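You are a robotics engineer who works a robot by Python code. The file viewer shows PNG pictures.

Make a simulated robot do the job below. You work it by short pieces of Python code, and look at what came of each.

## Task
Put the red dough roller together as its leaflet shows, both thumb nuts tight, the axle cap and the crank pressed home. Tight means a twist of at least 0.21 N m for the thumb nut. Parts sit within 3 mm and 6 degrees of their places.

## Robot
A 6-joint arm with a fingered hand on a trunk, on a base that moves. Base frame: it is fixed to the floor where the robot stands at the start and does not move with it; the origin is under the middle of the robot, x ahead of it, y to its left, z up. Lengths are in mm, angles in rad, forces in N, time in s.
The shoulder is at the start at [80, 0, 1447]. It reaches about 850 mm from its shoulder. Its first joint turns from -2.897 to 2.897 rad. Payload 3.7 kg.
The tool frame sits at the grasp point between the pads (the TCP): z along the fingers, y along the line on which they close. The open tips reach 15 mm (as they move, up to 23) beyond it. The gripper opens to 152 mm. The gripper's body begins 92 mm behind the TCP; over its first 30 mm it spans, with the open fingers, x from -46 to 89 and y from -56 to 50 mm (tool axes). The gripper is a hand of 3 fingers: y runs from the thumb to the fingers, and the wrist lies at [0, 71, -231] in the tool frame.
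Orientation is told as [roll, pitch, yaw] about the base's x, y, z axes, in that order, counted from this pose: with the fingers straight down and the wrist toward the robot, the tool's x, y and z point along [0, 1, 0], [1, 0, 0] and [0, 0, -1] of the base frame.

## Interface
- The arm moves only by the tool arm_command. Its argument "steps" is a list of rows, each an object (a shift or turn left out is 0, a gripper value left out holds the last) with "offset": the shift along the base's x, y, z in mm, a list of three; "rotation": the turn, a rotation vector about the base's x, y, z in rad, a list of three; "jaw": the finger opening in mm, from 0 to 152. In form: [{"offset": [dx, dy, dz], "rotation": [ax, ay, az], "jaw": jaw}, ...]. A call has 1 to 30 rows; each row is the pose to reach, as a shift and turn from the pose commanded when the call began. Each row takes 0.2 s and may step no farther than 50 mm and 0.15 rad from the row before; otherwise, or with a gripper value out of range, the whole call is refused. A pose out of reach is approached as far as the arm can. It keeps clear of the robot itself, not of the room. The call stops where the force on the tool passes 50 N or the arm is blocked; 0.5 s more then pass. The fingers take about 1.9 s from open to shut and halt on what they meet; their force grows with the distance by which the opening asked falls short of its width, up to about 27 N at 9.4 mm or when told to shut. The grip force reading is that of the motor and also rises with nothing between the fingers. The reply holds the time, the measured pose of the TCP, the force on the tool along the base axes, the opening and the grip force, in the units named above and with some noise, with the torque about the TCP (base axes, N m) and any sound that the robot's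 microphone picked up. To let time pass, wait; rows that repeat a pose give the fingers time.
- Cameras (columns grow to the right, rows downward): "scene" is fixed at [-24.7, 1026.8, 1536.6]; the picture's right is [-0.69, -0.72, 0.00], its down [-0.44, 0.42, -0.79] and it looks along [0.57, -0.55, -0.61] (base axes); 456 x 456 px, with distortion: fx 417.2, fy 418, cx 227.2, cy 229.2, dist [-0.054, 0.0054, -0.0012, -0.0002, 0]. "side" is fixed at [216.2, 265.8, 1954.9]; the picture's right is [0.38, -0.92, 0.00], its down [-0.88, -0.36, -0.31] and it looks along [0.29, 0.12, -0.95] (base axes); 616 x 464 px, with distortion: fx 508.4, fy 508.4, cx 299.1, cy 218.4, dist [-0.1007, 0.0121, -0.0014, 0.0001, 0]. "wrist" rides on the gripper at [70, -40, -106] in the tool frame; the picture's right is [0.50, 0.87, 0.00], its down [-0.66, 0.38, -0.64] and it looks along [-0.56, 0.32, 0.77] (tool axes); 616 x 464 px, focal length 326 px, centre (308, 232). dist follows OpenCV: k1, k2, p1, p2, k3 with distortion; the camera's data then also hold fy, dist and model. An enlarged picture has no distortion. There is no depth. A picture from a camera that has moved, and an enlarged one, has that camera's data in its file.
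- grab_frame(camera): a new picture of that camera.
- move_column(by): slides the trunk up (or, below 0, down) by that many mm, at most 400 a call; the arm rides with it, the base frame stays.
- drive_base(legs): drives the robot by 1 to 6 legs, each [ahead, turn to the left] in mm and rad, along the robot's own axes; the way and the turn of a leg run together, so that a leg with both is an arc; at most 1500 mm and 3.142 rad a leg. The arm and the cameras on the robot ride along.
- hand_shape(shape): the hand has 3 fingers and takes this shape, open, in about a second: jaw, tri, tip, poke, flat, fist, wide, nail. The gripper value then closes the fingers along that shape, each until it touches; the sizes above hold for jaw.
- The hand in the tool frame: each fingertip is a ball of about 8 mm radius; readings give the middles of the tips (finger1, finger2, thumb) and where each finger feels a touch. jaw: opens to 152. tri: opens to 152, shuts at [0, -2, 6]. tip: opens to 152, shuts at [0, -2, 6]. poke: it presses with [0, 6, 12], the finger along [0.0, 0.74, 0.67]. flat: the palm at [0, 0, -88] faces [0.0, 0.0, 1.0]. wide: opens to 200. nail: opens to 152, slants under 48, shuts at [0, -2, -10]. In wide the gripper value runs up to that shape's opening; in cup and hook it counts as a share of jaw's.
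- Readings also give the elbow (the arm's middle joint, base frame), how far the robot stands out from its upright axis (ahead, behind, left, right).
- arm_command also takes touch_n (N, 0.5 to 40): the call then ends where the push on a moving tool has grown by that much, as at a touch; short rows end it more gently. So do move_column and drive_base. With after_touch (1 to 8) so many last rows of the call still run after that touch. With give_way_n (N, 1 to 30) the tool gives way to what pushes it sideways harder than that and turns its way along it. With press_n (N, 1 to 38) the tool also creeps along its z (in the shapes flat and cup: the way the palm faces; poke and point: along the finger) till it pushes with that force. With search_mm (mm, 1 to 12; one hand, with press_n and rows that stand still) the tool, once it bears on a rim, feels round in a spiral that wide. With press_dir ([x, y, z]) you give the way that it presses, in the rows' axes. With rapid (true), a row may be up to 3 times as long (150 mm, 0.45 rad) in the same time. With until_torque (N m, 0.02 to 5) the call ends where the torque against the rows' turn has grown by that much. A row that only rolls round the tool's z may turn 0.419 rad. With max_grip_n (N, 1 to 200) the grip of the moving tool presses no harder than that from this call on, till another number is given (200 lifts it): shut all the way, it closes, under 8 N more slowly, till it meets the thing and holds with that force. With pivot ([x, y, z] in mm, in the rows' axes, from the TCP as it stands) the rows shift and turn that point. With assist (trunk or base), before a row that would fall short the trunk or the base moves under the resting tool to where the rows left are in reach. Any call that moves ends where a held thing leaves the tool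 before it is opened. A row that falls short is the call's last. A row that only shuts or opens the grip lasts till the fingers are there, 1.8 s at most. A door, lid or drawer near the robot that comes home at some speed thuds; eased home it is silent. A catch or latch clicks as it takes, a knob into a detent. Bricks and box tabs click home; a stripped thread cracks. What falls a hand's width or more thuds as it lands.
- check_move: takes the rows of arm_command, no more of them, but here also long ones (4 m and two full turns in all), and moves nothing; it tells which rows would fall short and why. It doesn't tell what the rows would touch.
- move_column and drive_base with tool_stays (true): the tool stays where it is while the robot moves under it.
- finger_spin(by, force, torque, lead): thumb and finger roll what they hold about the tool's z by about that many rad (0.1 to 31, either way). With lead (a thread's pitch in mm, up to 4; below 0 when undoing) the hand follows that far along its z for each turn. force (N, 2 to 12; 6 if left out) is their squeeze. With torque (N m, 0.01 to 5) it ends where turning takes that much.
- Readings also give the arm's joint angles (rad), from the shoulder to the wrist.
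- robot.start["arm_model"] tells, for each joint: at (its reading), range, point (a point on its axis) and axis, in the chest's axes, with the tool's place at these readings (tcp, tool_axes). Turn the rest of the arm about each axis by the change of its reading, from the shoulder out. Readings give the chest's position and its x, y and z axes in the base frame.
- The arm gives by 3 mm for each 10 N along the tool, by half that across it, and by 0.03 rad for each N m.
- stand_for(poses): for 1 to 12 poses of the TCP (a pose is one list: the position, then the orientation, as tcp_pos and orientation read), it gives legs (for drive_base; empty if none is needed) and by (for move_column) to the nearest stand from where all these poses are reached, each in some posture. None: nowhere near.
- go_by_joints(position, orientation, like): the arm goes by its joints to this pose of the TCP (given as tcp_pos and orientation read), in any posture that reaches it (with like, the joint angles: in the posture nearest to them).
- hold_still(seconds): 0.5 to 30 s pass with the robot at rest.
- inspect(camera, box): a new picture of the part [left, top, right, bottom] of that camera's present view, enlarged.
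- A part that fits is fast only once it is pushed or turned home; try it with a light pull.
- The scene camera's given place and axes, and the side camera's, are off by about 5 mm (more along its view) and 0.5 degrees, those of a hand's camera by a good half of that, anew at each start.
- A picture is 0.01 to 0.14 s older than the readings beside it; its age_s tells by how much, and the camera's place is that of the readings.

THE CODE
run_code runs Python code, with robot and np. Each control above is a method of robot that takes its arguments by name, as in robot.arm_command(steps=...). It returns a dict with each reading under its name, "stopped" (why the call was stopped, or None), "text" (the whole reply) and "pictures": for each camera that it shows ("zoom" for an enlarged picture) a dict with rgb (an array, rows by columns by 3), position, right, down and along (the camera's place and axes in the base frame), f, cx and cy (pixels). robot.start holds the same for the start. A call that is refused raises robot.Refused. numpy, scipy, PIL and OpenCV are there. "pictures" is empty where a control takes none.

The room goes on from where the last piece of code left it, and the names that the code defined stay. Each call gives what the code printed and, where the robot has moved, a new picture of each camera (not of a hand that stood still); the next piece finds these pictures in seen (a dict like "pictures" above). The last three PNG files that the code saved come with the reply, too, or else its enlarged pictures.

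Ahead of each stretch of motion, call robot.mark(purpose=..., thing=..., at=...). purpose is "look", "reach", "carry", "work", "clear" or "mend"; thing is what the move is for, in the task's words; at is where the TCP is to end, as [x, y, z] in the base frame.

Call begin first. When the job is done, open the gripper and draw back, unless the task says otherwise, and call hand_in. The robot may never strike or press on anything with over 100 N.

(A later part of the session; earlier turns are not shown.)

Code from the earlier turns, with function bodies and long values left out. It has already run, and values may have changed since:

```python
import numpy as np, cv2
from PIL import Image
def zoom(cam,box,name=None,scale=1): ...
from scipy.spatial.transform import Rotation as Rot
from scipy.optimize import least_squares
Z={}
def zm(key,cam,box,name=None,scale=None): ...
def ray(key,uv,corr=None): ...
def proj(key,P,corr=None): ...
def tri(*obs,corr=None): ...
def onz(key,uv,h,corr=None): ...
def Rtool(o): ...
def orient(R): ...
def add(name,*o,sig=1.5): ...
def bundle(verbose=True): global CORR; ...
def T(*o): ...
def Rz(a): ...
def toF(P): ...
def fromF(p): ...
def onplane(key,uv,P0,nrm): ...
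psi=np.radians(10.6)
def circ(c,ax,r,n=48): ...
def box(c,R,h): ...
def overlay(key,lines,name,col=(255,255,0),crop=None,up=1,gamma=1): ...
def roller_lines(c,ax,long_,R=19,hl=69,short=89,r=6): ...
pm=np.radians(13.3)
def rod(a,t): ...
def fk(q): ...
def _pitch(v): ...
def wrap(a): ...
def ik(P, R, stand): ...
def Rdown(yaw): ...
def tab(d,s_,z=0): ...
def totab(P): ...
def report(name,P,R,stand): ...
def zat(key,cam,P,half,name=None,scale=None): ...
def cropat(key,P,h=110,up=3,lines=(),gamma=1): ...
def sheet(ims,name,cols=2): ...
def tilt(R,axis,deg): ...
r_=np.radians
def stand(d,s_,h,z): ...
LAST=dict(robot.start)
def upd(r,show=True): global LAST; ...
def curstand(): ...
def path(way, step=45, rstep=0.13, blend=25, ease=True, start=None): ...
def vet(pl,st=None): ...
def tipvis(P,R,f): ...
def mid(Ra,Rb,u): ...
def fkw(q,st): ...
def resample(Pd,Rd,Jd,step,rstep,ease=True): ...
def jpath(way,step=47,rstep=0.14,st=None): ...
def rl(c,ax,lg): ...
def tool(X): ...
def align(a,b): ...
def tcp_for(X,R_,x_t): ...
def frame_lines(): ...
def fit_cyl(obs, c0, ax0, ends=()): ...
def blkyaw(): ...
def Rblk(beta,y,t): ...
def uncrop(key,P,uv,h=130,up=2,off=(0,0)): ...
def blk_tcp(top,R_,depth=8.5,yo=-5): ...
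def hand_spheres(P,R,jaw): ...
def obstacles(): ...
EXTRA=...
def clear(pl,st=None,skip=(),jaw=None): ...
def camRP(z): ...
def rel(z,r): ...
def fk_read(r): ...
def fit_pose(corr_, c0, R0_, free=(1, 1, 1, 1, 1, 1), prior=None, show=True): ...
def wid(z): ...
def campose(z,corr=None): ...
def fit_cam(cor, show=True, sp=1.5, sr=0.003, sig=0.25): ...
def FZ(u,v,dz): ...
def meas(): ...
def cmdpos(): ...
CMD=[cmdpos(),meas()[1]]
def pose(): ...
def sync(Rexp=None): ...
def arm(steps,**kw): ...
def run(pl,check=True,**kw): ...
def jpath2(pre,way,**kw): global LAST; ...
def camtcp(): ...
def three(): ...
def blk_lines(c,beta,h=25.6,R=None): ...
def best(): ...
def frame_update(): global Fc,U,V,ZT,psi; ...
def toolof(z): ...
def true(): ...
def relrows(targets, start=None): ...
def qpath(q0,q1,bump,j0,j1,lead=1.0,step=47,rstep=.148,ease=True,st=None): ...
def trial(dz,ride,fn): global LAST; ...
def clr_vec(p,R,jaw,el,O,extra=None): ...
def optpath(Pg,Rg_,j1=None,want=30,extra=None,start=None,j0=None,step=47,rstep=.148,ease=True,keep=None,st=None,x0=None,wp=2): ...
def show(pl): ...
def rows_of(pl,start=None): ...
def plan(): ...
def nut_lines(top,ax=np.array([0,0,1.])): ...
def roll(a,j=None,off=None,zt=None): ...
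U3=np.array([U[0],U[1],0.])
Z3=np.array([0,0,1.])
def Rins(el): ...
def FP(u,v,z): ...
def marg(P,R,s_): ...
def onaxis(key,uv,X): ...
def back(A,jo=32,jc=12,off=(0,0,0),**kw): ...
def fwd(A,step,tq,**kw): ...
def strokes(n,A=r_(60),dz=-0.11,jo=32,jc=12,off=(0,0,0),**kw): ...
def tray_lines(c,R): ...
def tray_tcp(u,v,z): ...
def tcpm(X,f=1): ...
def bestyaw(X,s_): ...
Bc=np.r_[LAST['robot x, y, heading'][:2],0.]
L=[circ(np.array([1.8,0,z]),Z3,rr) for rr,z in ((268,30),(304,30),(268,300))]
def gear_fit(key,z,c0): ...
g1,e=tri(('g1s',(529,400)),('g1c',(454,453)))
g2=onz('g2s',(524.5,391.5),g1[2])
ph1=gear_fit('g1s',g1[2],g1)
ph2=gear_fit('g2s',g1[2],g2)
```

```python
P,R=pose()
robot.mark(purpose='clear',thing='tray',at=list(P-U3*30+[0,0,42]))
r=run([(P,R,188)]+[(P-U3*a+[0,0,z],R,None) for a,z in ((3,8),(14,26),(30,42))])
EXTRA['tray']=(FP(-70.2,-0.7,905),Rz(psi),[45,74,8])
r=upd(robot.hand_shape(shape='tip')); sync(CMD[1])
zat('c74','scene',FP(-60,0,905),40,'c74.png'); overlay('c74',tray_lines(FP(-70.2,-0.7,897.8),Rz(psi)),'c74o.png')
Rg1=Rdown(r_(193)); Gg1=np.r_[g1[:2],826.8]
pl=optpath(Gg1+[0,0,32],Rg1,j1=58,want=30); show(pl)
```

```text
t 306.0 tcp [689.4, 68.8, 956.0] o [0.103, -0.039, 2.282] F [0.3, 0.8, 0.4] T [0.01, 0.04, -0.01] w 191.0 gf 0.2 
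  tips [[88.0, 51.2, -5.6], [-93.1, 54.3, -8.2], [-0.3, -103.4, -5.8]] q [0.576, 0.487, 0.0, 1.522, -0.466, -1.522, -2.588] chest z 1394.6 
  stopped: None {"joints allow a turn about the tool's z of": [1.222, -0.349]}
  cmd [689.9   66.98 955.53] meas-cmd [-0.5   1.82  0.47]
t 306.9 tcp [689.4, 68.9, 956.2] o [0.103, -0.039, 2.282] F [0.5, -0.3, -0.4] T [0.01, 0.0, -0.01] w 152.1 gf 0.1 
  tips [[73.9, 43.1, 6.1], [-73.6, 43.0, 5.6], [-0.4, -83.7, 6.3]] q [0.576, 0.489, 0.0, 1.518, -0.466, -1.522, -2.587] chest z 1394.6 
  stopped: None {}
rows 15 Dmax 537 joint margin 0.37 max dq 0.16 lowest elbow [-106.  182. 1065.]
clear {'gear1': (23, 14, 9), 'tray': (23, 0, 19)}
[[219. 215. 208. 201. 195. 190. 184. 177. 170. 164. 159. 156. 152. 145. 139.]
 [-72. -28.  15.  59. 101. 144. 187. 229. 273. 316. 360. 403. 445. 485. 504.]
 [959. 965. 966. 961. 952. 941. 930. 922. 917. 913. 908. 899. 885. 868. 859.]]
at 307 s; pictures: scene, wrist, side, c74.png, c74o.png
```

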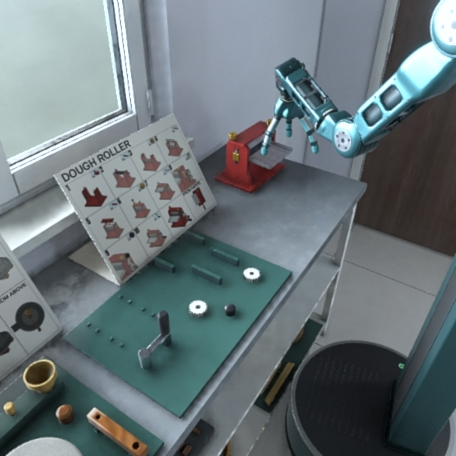

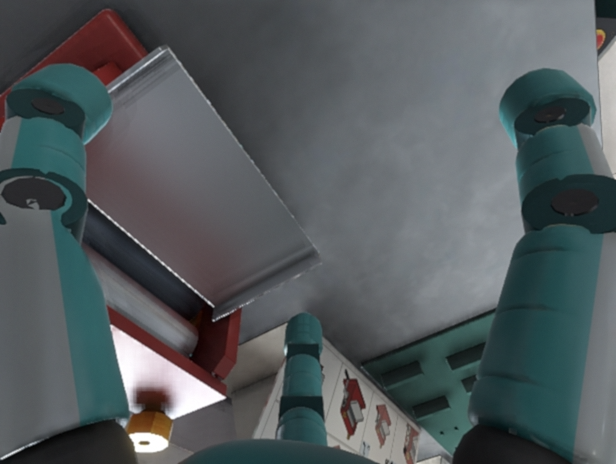

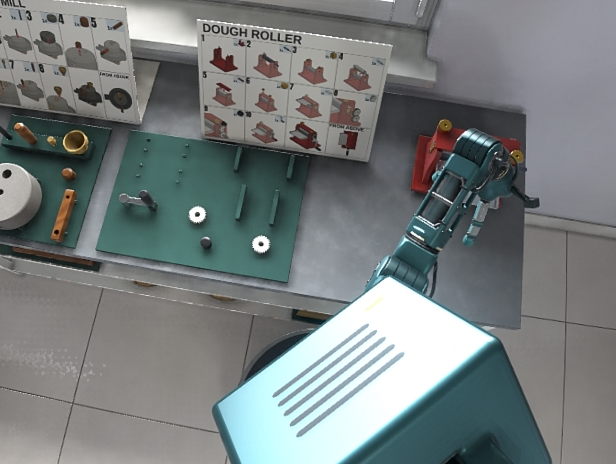

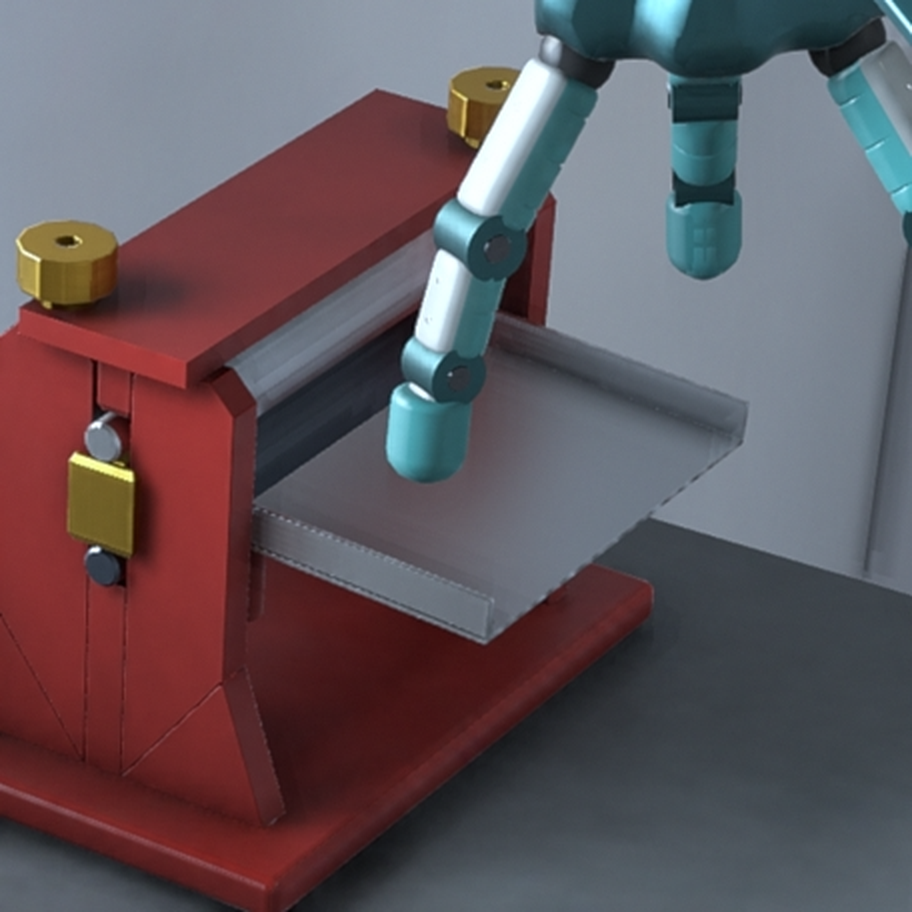

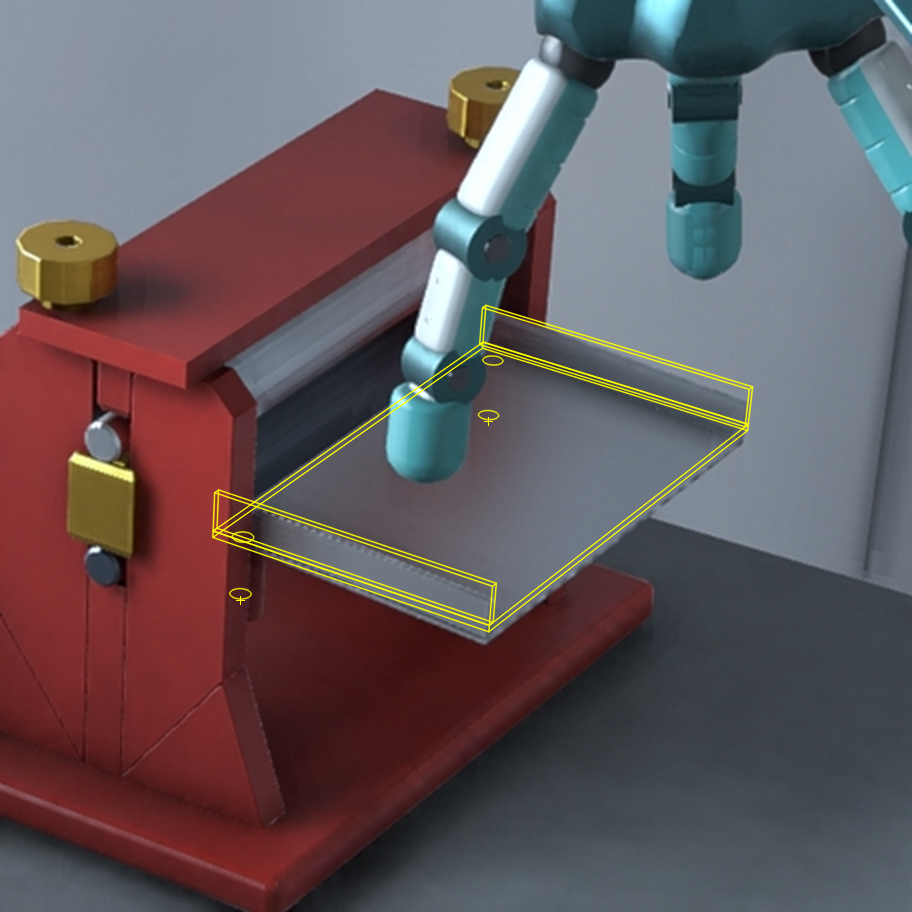

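```python
robot.mark(purpose='reach',thing='first gear',at=list(Gg1))
pl=pl+[(Gg1+[0,0,20],Rg1,58)]
r=run(pl); three()
zat('w75','wrist',g1,150,'w75.png'); zat('s75','side',FP(-40,-20,905),62,'s75.png'); zat('c75','scene',FP(-60,0,905),36,'c75.png')
```

```text
t 310.8 tcp [475.7, 629.5, 844.3] o [-0.002, 0.001, -2.916] F [0.7, -0.2, 0.2] T [-0.01, 0.0, 0.01] w 57.1 gf 0.1 
  tips [[31.5, 18.5, 4.9], [-32.5, 18.0, 5.5], [0.0, -37.2, 6.5]] q [-0.757, 0.452, 0.0, 1.145, -0.586, -1.201, -2.101] chest z 1394.6 
  stopped: None {"joints allow a turn about the tool's z of": [1.047, -0.698]}
  cmd [473.58 629.88 846.43] meas-cmd [ 2.12 -0.38 -2.13]
  cmd [473.58 629.88 846.43] meas-cmd [ 2.12 -0.38 -2.13] cam-cmd [ 0.95 -0.84 -1.21] fk-cmd [ 3.86 -0.27 -2.25]
at 311 s; pictures: scene, wrist, side, w75.png, s75.png, c75.png
```

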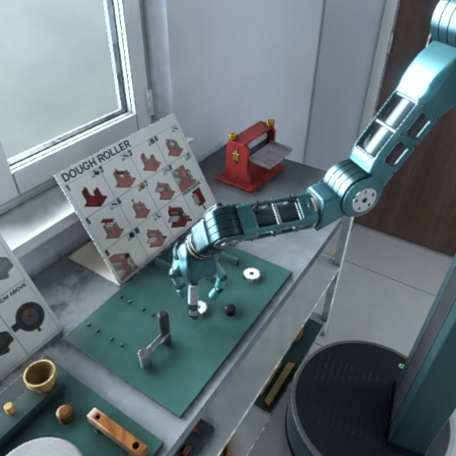

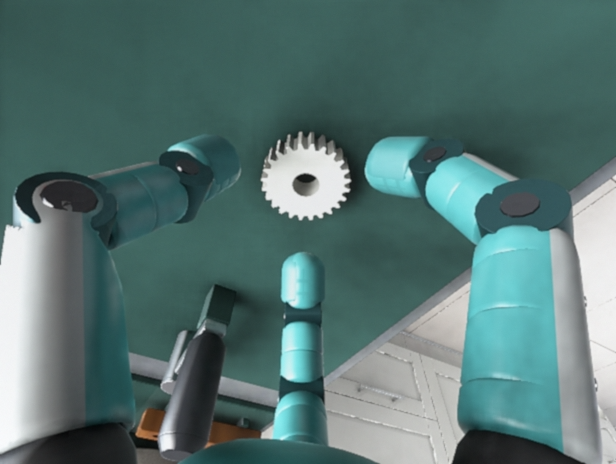

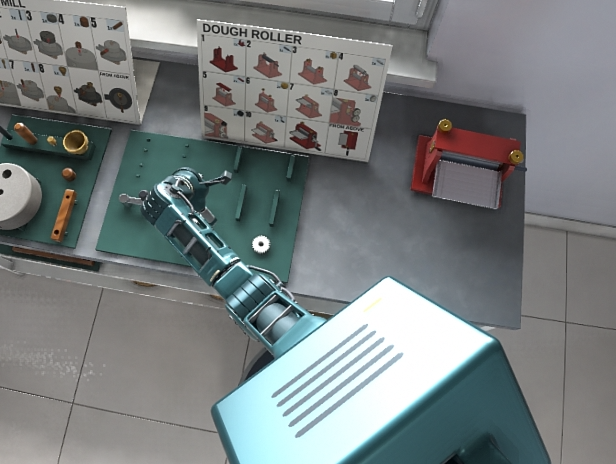

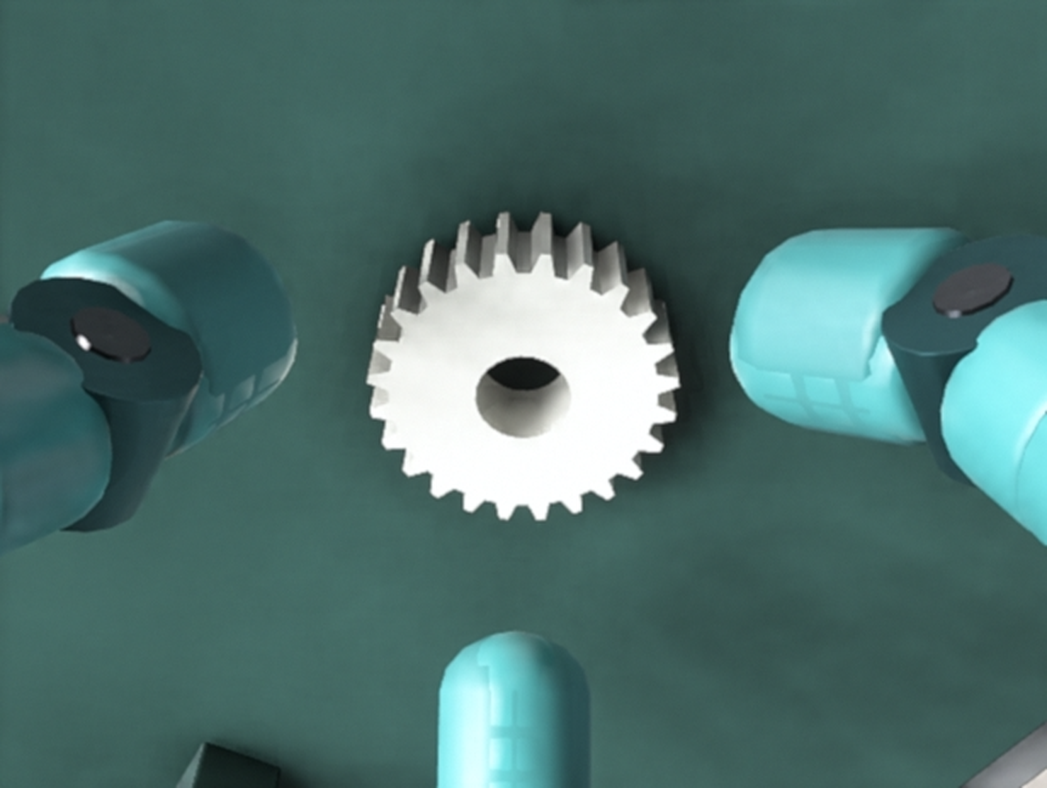

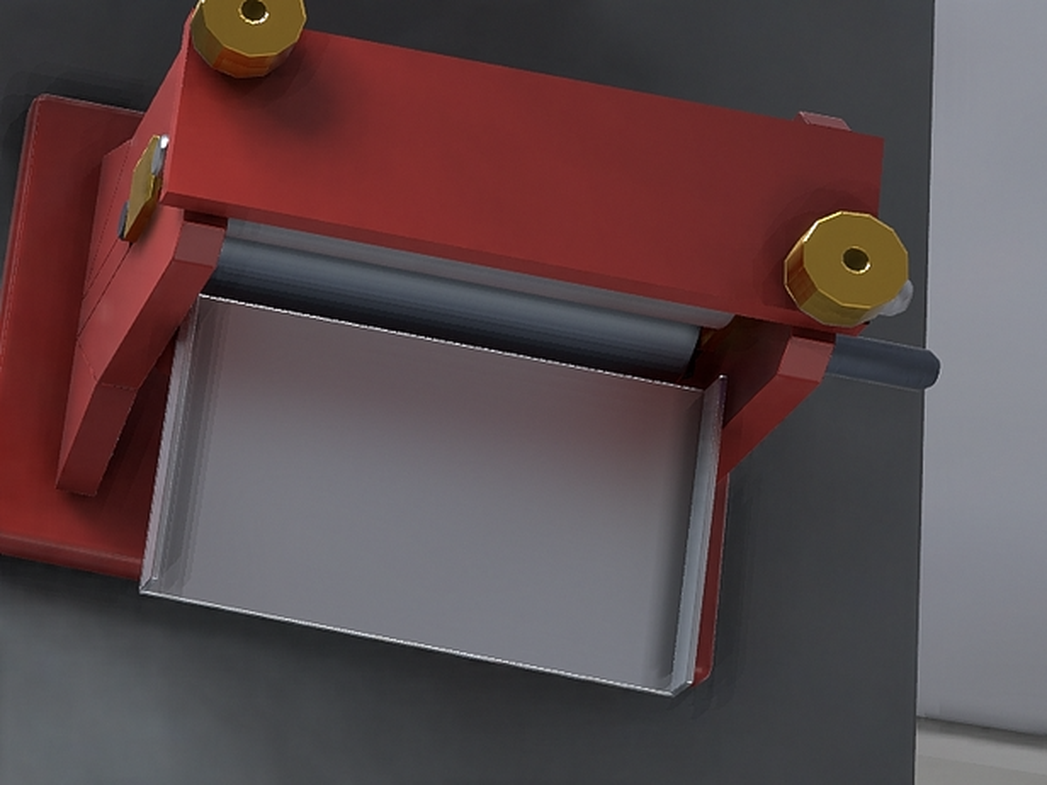

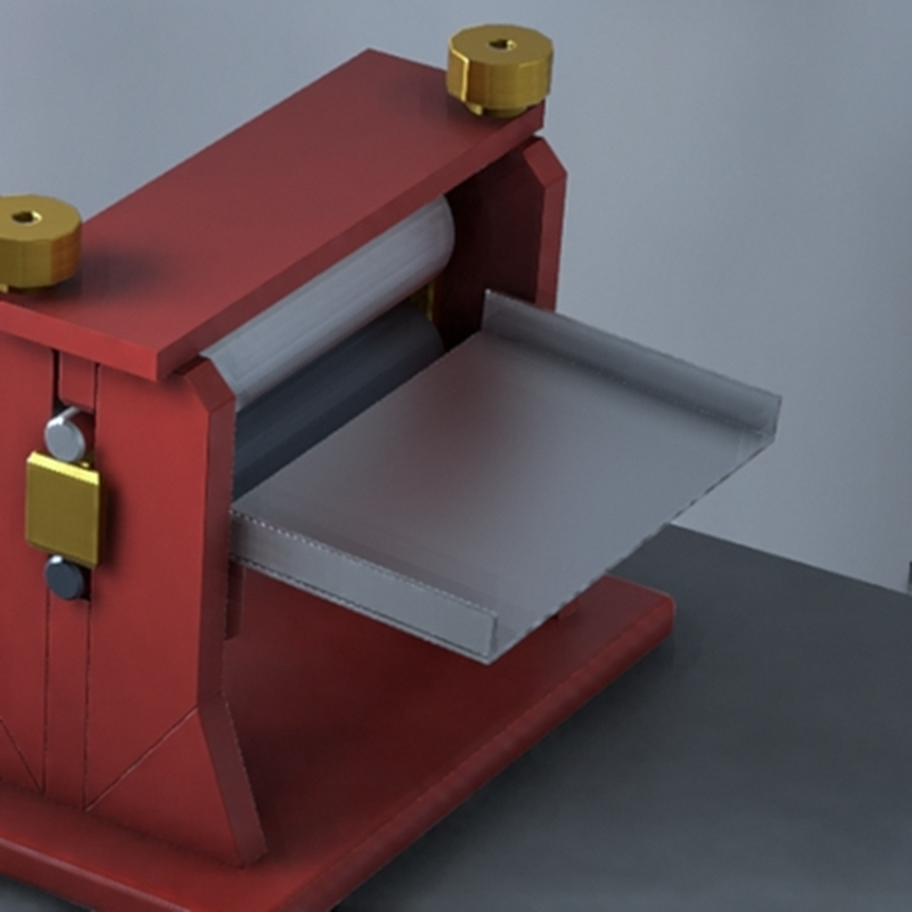

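```python
cor=[('c75',(493,615),(-45,73.2,14)),('c75',(489,664),(-45,73.3,0)),('c75',(488,291),(44.7,-72.5,14)),('c75',(780,397),(-44.7,-72.5,14)),('s75',(724,377),(44.7,-72.5,14)),('s75',(692,684),(-44.7,-72.8,14)),('s75',(673,696),(-44.7,-73,0)),('s75',(140,594),(-44.7,73,0))]
c,Rr_=fit_pose(cor,FP(-70,0,897),Rz(psi)); print('tray',toF(c),Rot.from_matrix(Rz(-psi)@Rr_).as_euler('xyz',degrees=True),'at pins',toF(c+Rr_@[38.5,0,0]))
nw=onz('w75',(523,396),g1[2]); print(nw,g1,camtcp(),best()[0],'dia',np.linalg.norm(onz('w75',(367,379),g1[2])-onz('w75',(680,381),g1[2])))
Pb,_=best(); P,R=pose()
d=np.r_[(0.6*(nw-camtcp())+0.4*(g1-Pb))[:2],826.8-Pb[2]]; print(d)
```

```text
res mm [0.78 0.35 0.6  0.44 0.21 0.88 0.2  0.9 ]
tray [-69.88  -0.75 895.34] [ 0.18 -2.77 -0.13] at pins [-31.42  -0.84 897.2 ]
[473.55 630.47 823.13] [473.55 629.98 823.13] [474.52 629.04 845.22] [475.89 629.38 844.57] dia 41.357621683632416
[ -1.52   1.1  -17.77]
at 311 s; pictures: none, as the robot has not moved
```

```python
r=run([(P+d*0.55,Rg1,54),(P+d*0.9,Rg1,52),(P+d,Rg1,52)])
if abs(r['contact_force'][2])<2:
    r=run([(CMD[0],CMD[1],0)]*2,max_grip_n=10); three()
zat('w76','wrist',g1,120,'w76.png'); zat('c76','scene',g1,22,'c76.png')
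```

```text
t 311.7 tcp [473.5, 631.3, 830.5] o [-0.002, 0.001, -2.914] F [-0.2, 0.2, -0.2] T [0.03, -0.03, 0.0] w 51.4 gf 0.0 
  tips [[28.9, 16.6, 5.8], [-28.8, 17.2, 5.6], [0.1, -34.7, 6.1]] q [-0.764, 0.461, 0.0, 1.075, -0.604, -1.152, -2.058] chest z 1394.6 
  stopped: None {"joints allow a turn about the tool's z of": [0.873, -0.698]}
  cmd [471.62 631.25 828.83] meas-cmd [1.88 0.05 1.67]
t 313.2 tcp [473.1, 630.8, 832.5] o [-0.004, 0.001, -2.916] F [-0.9, -0.9, 2.2] T [-0.03, 0.04, 0.01] w 29.2 gf 5.7 
  tips [[18.5, 11.4, 4.6], [-17.7, 9.2, 4.7], [1.0, -18.0, 4.7]] q [-0.764, 0.461, 0.0, 1.082, -0.602, -1.157, -2.061] chest z 1394.7 
  stopped: None {'mean force': [0.27, -0.13, 0.75], 'touch': [[15.7, 12.0, 13.3], [-16.0, 6.8, 12.4], None], "joints allow a turn about the tool's z of": [0.873, -0.698]}
  cmd [471.84 631.16 829.  ] meas-cmd [ 1.26 -0.36  3.5 ]
  cmd [471.84 631.16 829.  ] meas-cmd [ 1.26 -0.36  3.5 ] cam-cmd [ 0.67 -1.83  3.37] fk-cmd [3.21 0.4  3.33]
at 313 s; pictures: scene, wrist, side, w76.png, c76.png
```

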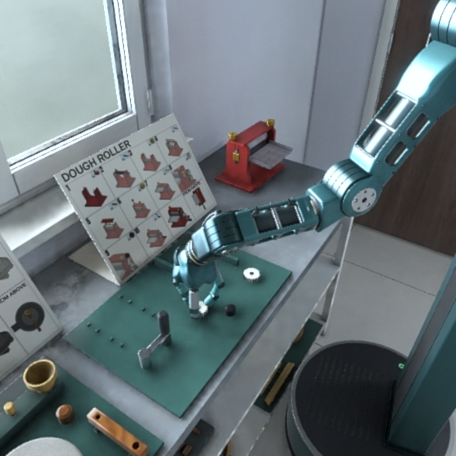

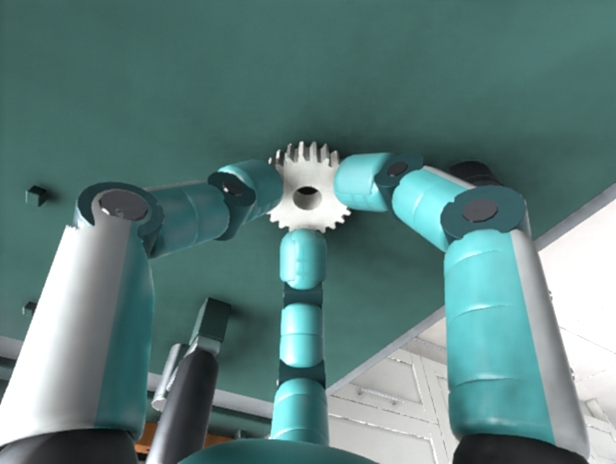

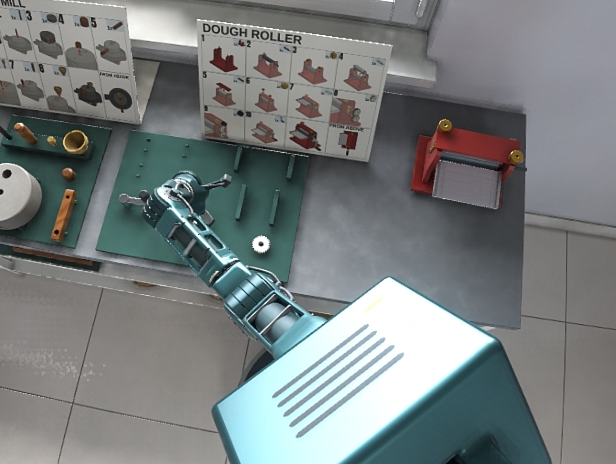

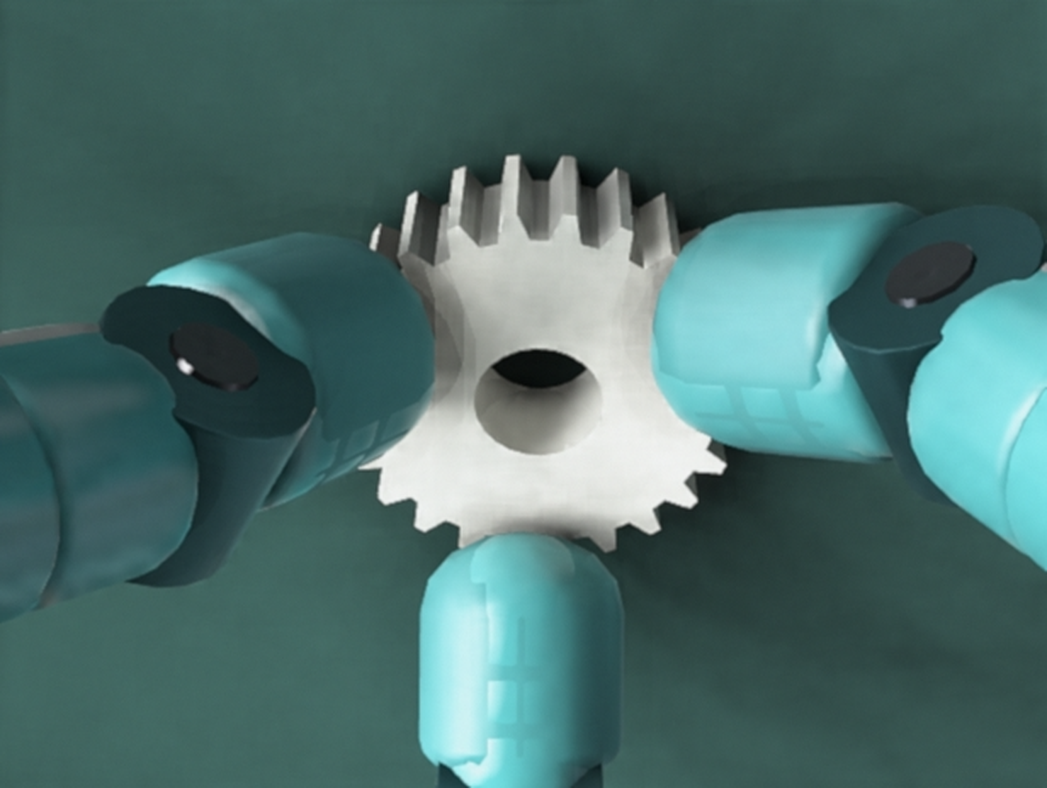

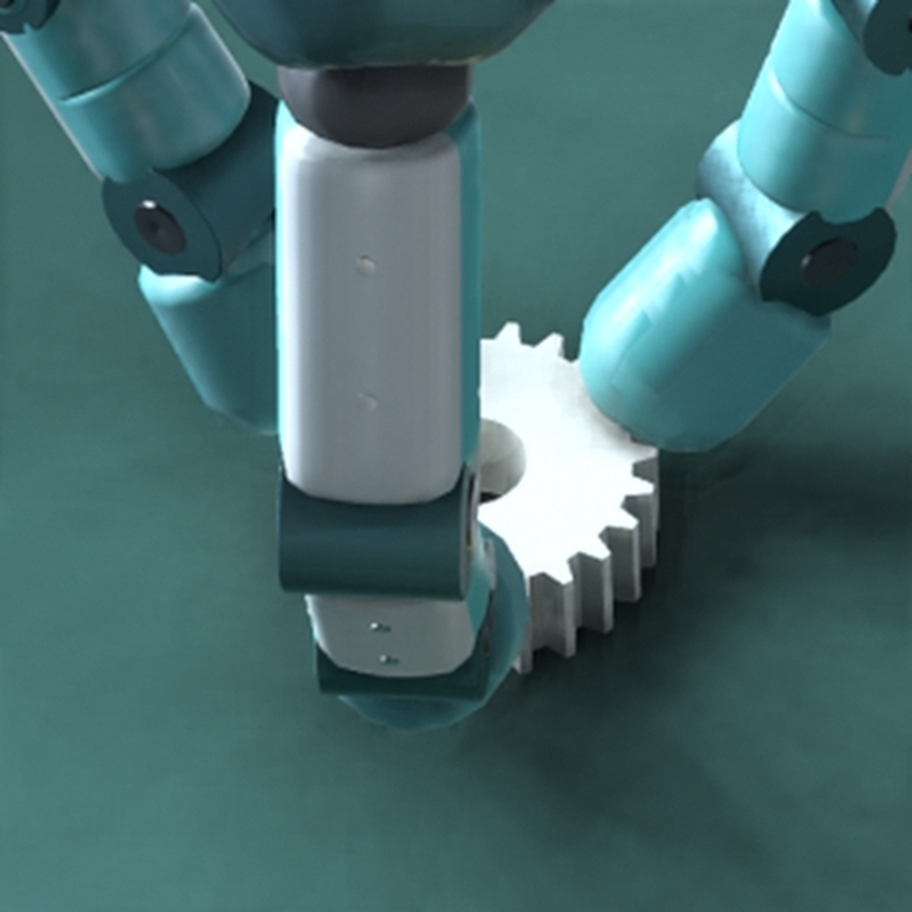

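```python
P,R=pose()
robot.mark(purpose='mend',thing='first gear',at=list(Gg1))
r=run([(P,R,53)])
r=run([(P+[0,0,-z],R,None) for z in (2.5,4.5,6,7.5,9,10.5)],touch_n=2); three()
zat('w77','wrist',g1,120,'w77.png'); zat('c77','scene',g1,22,'c77.png')
```

```text
t 314.2 tcp [472.4, 630.6, 830.8] o [-0.002, 0.001, -2.916] F [-1.0, -0.7, 0.1] T [0.0, 0.01, -0.02] w 53.2 gf 0.1 
  tips [[31.8, 17.8, 6.2], [-30.0, 16.9, 6.4], [0.3, -34.2, 6.5]] q [-0.764, 0.461, 0.0, 1.077, -0.602, -1.152, -2.058] chest z 1395.2 
  stopped: None {'mean force': [-0.2, -0.31, 1.81], "joints allow a turn about the tool's z of": [0.873, -0.698]}
  cmd [472.   631.64 829.37] meas-cmd [ 0.4  -1.04  1.43]
t 315.6 tcp [472.6, 630.3, 824.3] o [-0.002, 0.001, -2.916] F [0.3, 0.5, -0.1] T [-0.03, -0.01, 0.02] w 53.1 gf 0.0 
  tips [[29.6, 18.3, 5.8], [-30.0, 16.9, 6.4], [0.3, -34.2, 6.5]] q [-0.768, 0.466, 0.0, 1.044, -0.611, -1.133, -2.039] chest z 1395.2 
  stopped: stopped in row 5: the force on the tool changed by as much as was asked; the commanded pose now lies on the row's line, as far along as the tool got {"joints allow a turn about the tool's z of": [0.873, -0.698], 'stopped in row 5': "the force on the tool changed by as much as was asked; the commanded pose now lies on the row's line, as far along as the tool got"}
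  cmd [472.06 630.76 823.23] meas-cmd [ 0.54 -0.46  1.07]
  cmd [472.06 630.76 823.23] meas-cmd [ 0.54 -0.46  1.07] cam-cmd [-1.82  0.2   0.45] fk-cmd [-0.2   0.35  1.43]
at 316 s; pictures: scene, wrist, side, w77.png, c77.png
```

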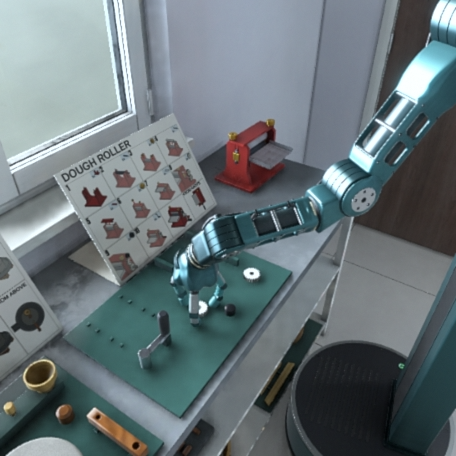

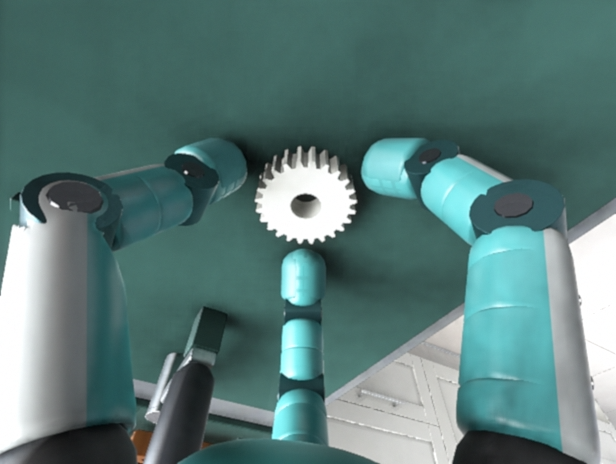

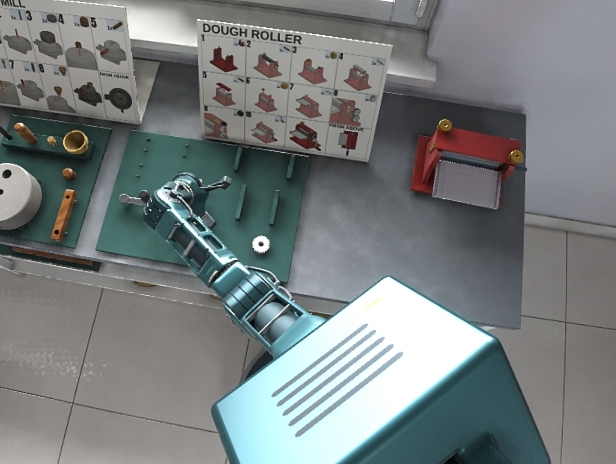

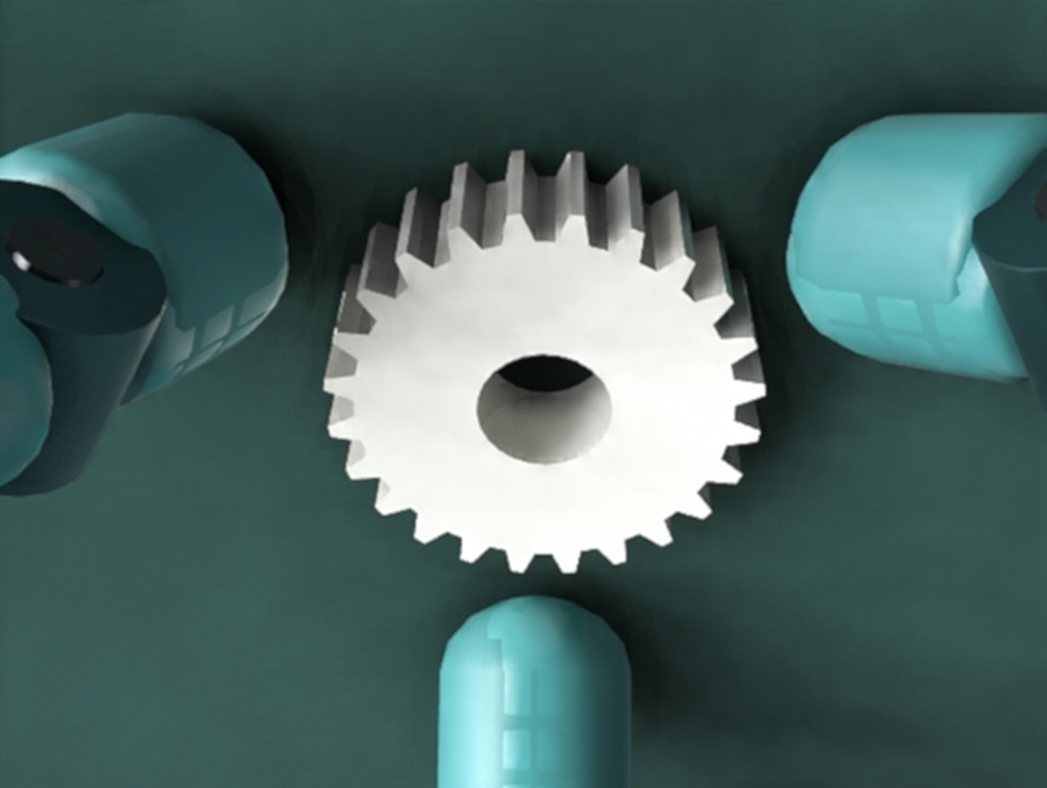

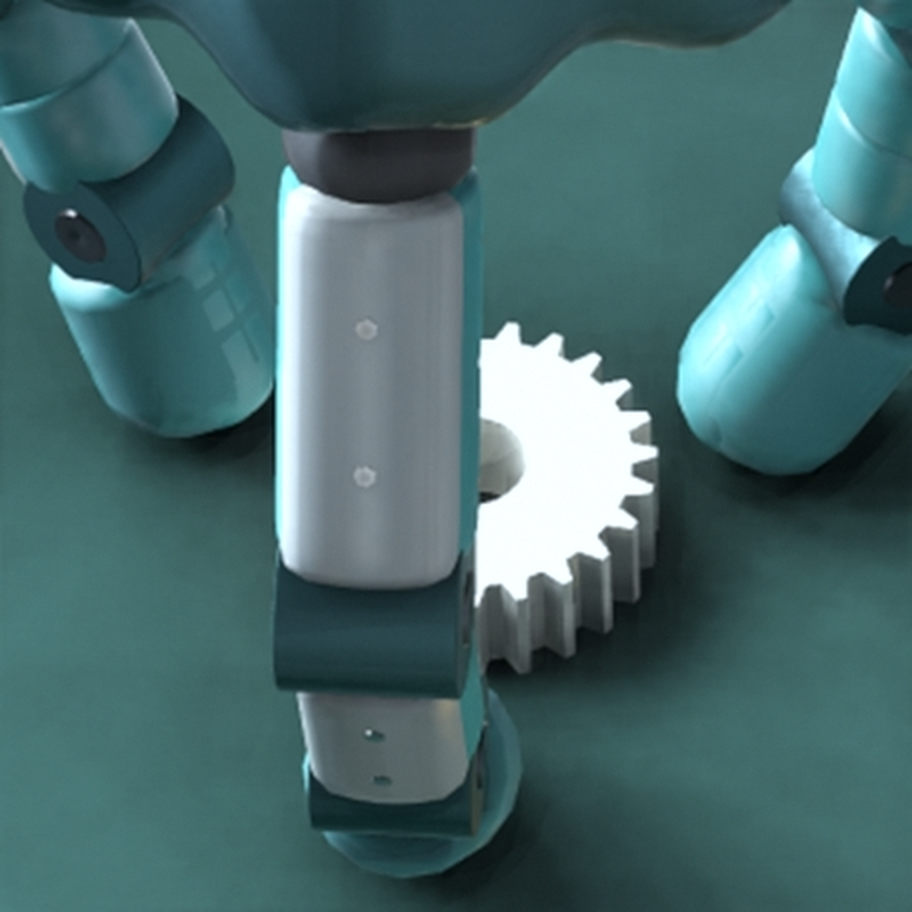

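```python
P,R=pose()
robot.mark(purpose='reach',thing='first gear',at=list(P))
r=run([(P+[0,0,0.4],R,40),(P+[0,0,0.4],R,0)],max_grip_n=10); three()
zat('w78','wrist',g1,120,'w78.png')
```

```text
t 317.1 tcp [472.1, 632.0, 823.4] o [-0.002, 0.001, -2.916] F [0.2, -0.2, 0.6] T [-0.03, 0.01, 0.01] w 39.1 gf 10.0 
  tips [[20.7, 11.7, 5.3], [-19.9, 12.4, 5.6], [0.9, -25.9, 5.5]] q [-0.77, 0.463, 0.0, 1.049, -0.611, -1.134, -2.037] chest z 1395.2 
  stopped: None {'touch': [[16.4, 9.4, 4.8], [-15.2, 9.3, 3.7], [0.1, -20.1, 5.3]], "joints allow a turn about the tool's z of": [0.873, -0.698]}
  cmd [471.75 631.01 823.87] meas-cmd [ 0.35  0.99 -0.47]
  cmd [471.75 631.01 823.87] meas-cmd [ 0.35  0.99 -0.47] cam-cmd [-2.19 -0.32  0.32] fk-cmd [-0.86  0.28  0.82]
at 317 s; pictures: scene, wrist, side, w78.png
```

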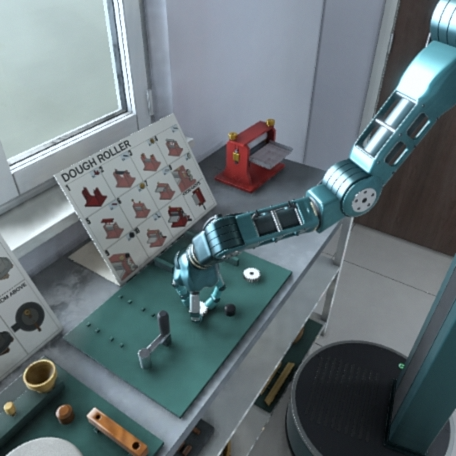

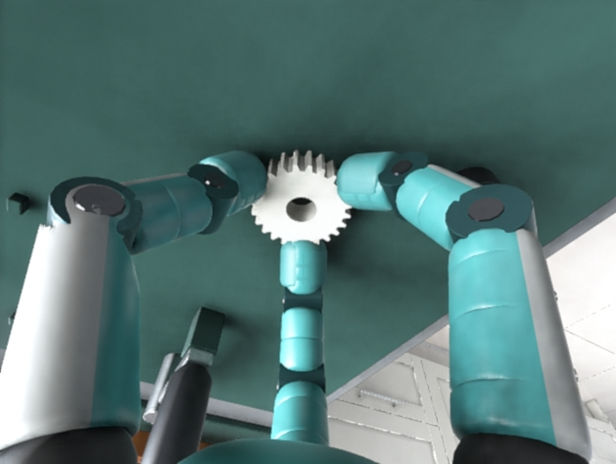

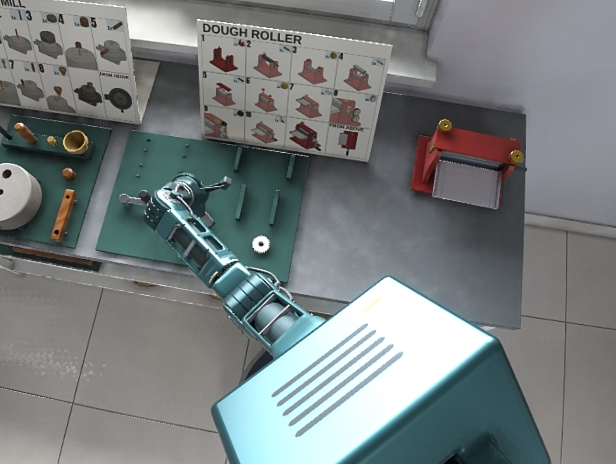

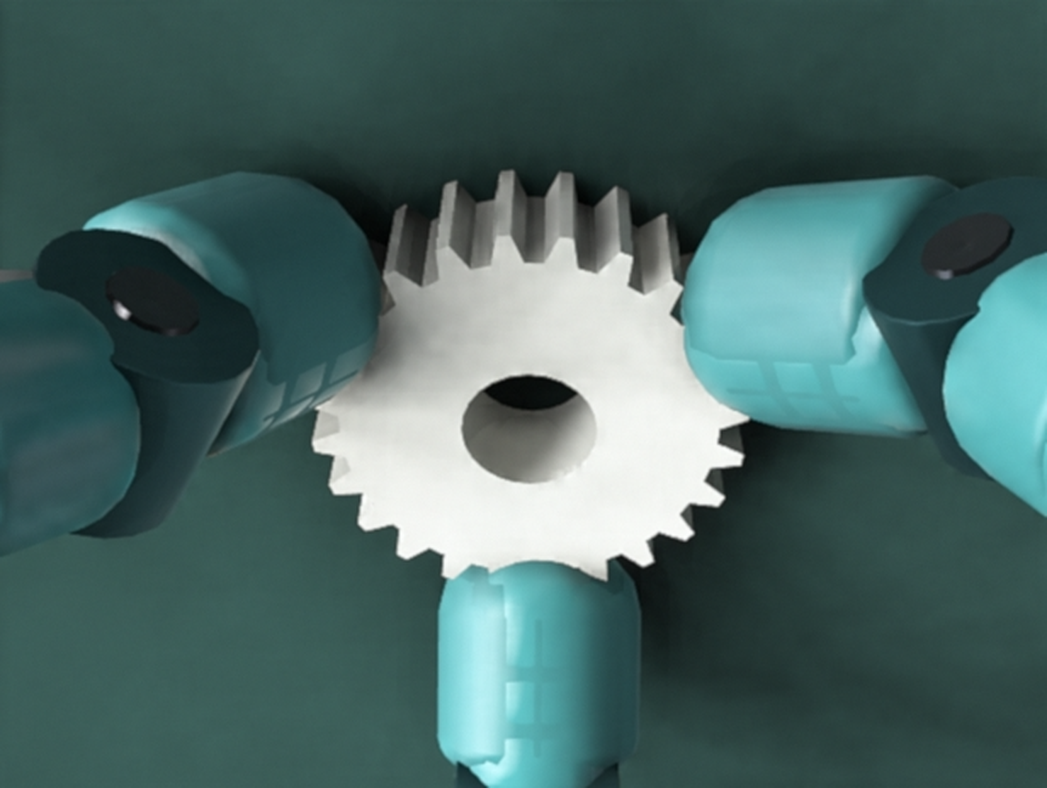

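```python
SB=stand(-275,-215,-10,1100); st=curstand()
def restand(P,R,s_from,s_to):
    D_=Rz(s_to[2]-s_from[2]); a=np.array([s_from[0],s_from[1],s_from[3]]); b=np.array([s_to[0],s_to[1],s_to[3]])
    return b+D_@(P-a),D_@R
EXTRA.pop('gear1',None)
EXTRA['axLo']=(FP(0,-113,887.3),Rz(psi),[6,26,6]); EXTRA['axUp']=(FP(0,-101,926.3),Rz(psi),[6,14,6]); EXTRA['base']=(FP(0,0,813),Rz(psi),[72,114,7])
def obstacles():
    Rm=Rz(pm);Rf=Rz(psi); O={}
    O['table']=(tab(283,732,790),Rm,[283,1000,21])
    O['plateL']=(fromF([0,81,885]),Rf,[41,6,67]);O['plateR']=(fromF([0,-81,885]),Rf,[41,6,67])
    Rl=Rm@Rot.from_euler('y',np.arctan2(148,262)).as_matrix(); O['leaflet']=(tab(420,330,938),Rl,[3,213,152])
    O['leaflet2']=(tab(420,950,938),Rl,[3,213,152])
    O.update(EXTRA); return O
EXTRA['overleaf']=(tab(530,700,1350),Rz(pm),[40,580,290])
Hv,RHv=FP(-35,-190,905),Rins(62)
report('hover',Hv,RHv,SB)
O=obstacles(); o_=ik(Hv,RHv,SB)[0][0]; print({n:round(v) for n,v in zip(O,clr_vec(Hv,RHv,40,o_[2],O)) if v<80})
Pa,Ra=restand(Hv,RHv,SB,st); print(totab(Pa))
P,R=pose(); ex=(np.array([[0,0,7.]]),np.array([22.]))
pre=[(P+[0,0,8],R,None),(P+[0,-2,30],R,None)]
pl=pre+optpath(Pa,Ra,start=pre[-1][:2],want=40,extra=ex); show(pl)
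def sim_legs(legs,d,s_,h):
    h=r_(h); out=[]
    for a,t in legs:
        for k in range(20):
            d+=a/20*np.cos(h+t/40); s_+=a/20*np.sin(h+t/40); h+=t/20; out.append((d,s_,np.degrees(h),d+max(268,304*abs(np.sin(h)))))
    return np.array(out)
b0=totab(np.r_[LAST['robot x, y, heading'][:2],0]); h0=np.degrees(LAST['robot x, y, heading'][2]-pm)
def plan_legs(goal,sgn=-1,back=-50,fin=None):
    def legs(x): return [[back,r_(sgn*90-h0)],[x[0],0],[x[1],r_(goal[2]-sgn*90)]]
    x=least_squares(lambda x: sim_legs(legs(x),b0[0],b0[1],h0)[-1,:2]-goal[:2],[300,40]).x
    L=legs(x); T=sim_legs(L,b0[0],b0[1],h0); print(np.round(L,3).tolist(),T[[19,39,59]].round(1),'max d',T[:,3].max().round(1)); return L
L=plan_legs((-273,-215,-10))
```

```text
hover D=563 ('q', array([ 0.38,  0.9 ,  1.01,  1.02, -1.87, -1.97]), 'm 0.14', 'el', array([  49., -381.,  915.])) flip m -0.91
{'table': 58, 'axLo': 39, 'axUp': 61}
[ 303.64  264.55 1200.2 ]
rows 15 Dmax 563 joint margin 0.14 max dq 0.16 lowest elbow [ -71.  266. 1098.]
clear {'table': (0, 0, 9), 'cap': (22, 0, 7)}
[[ 137.  137.  145.  160.  173.  187.  200.  214.  228.  242.  255.  269.  283.  297.  304.]
 [ 506.  504.  495.  475.  454.  434.  414.  395.  375.  355.  335.  315.  296.  276.  265.]
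 [ 832.  854.  866.  895.  926.  957.  985. 1013. 1040. 1069. 1098. 1127. 1156. 1185. 1200.]]
[[-50.0, -1.741], [342.494, 0.0], [51.292, 1.396]] [[-303.4  163.7  -90.     0.6]
 [-303.4 -178.8  -90.     0.6]
 [-273.  -215.   -10.    -5. ]] max d 0.6
at 317 s; pictures: none, as the robot has not moved
```

```python
robot.mark(purpose='carry',thing='first gear',at=list(FP(0,-105,887.3)))
r=run(pl)
L=plan_legs((-274,-215,-10),back=-60)
zat('w79','wrist',CMD[0],120,'w79.png')
r=upd(robot.drive_base(legs=[[round(float(a),1),round(float(t),4)] for a,t in L])); sync(None); three()
b0=totab(np.r_[LAST['robot x, y, heading'][:2],0]); h0=np.degrees(LAST['robot x, y, heading'][2]-pm); print(b0,h0,toF(CMD[0]))
```

```text
t 321.2 tcp [688.1, 432.8, 1201.8] o [-1.575, -1.082, -2.598] F [-0.1, -1.0, -1.1] T [-0.03, 0.01, 0.01] w 38.3 gf 9.9 
  tips [[20.7, 11.7, 5.3], [-20.2, 12.3, 3.6], [0.9, -25.9, 5.5]] q [0.382, 0.895, 0.0, 1.012, 1.026, -1.873, -1.969] chest z 1395.2 
  stopped: None {'touch': [[14.4, 9.3, 4.9], [-14.5, 8.4, 5.3], [0.4, -20.4, 5.1]], "joints allow a turn about the tool's z of": [0.175, -1.222]}
  cmd [ 689.43  434.54 1199.57] meas-cmd [-1.33 -1.74  2.23]
[[-60.0, -1.741], [341.343, 0.0], [60.952, 1.396]] [[-310.1  169.3  -90.    -6.1]
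 [-310.1 -172.   -90.    -6.1]
 [-274.  -215.   -10.    -6. ]] max d -4.7
t 331.6 tcp [823.1, -110.4, 1200.7] o [-1.574, -1.077, -2.957] F [0.3, 0.5, -0.3] T [-0.02, 0.0, -0.01] w 37.5 gf 10.5 
  tips [[19.6, 10.5, 4.7], [-19.6, 12.0, 5.0], [0.9, -25.9, 5.5]] q [0.382, 0.895, 0.0, 1.012, 1.026, -1.869, -1.972] chest z 1395.2 
  stopped: None {'touch': [[14.8, 8.6, 5.5], [-15.6, 9.1, 4.4], [0.1, -20.6, 4.8]]}
  cmd [ 822.58 -110.7  1201.27] meas-cmd [ 0.52  0.3  -0.57] cam-cmd [-3.85  1.17 -0.22] fk-cmd [-0.7   0.27 -0.62]
[-282.1  -215.41    0.  ] -10.377915244832803 [ -39.26 -199.47 1201.27]
at 332 s; pictures: scene, wrist, side, w79.png
```

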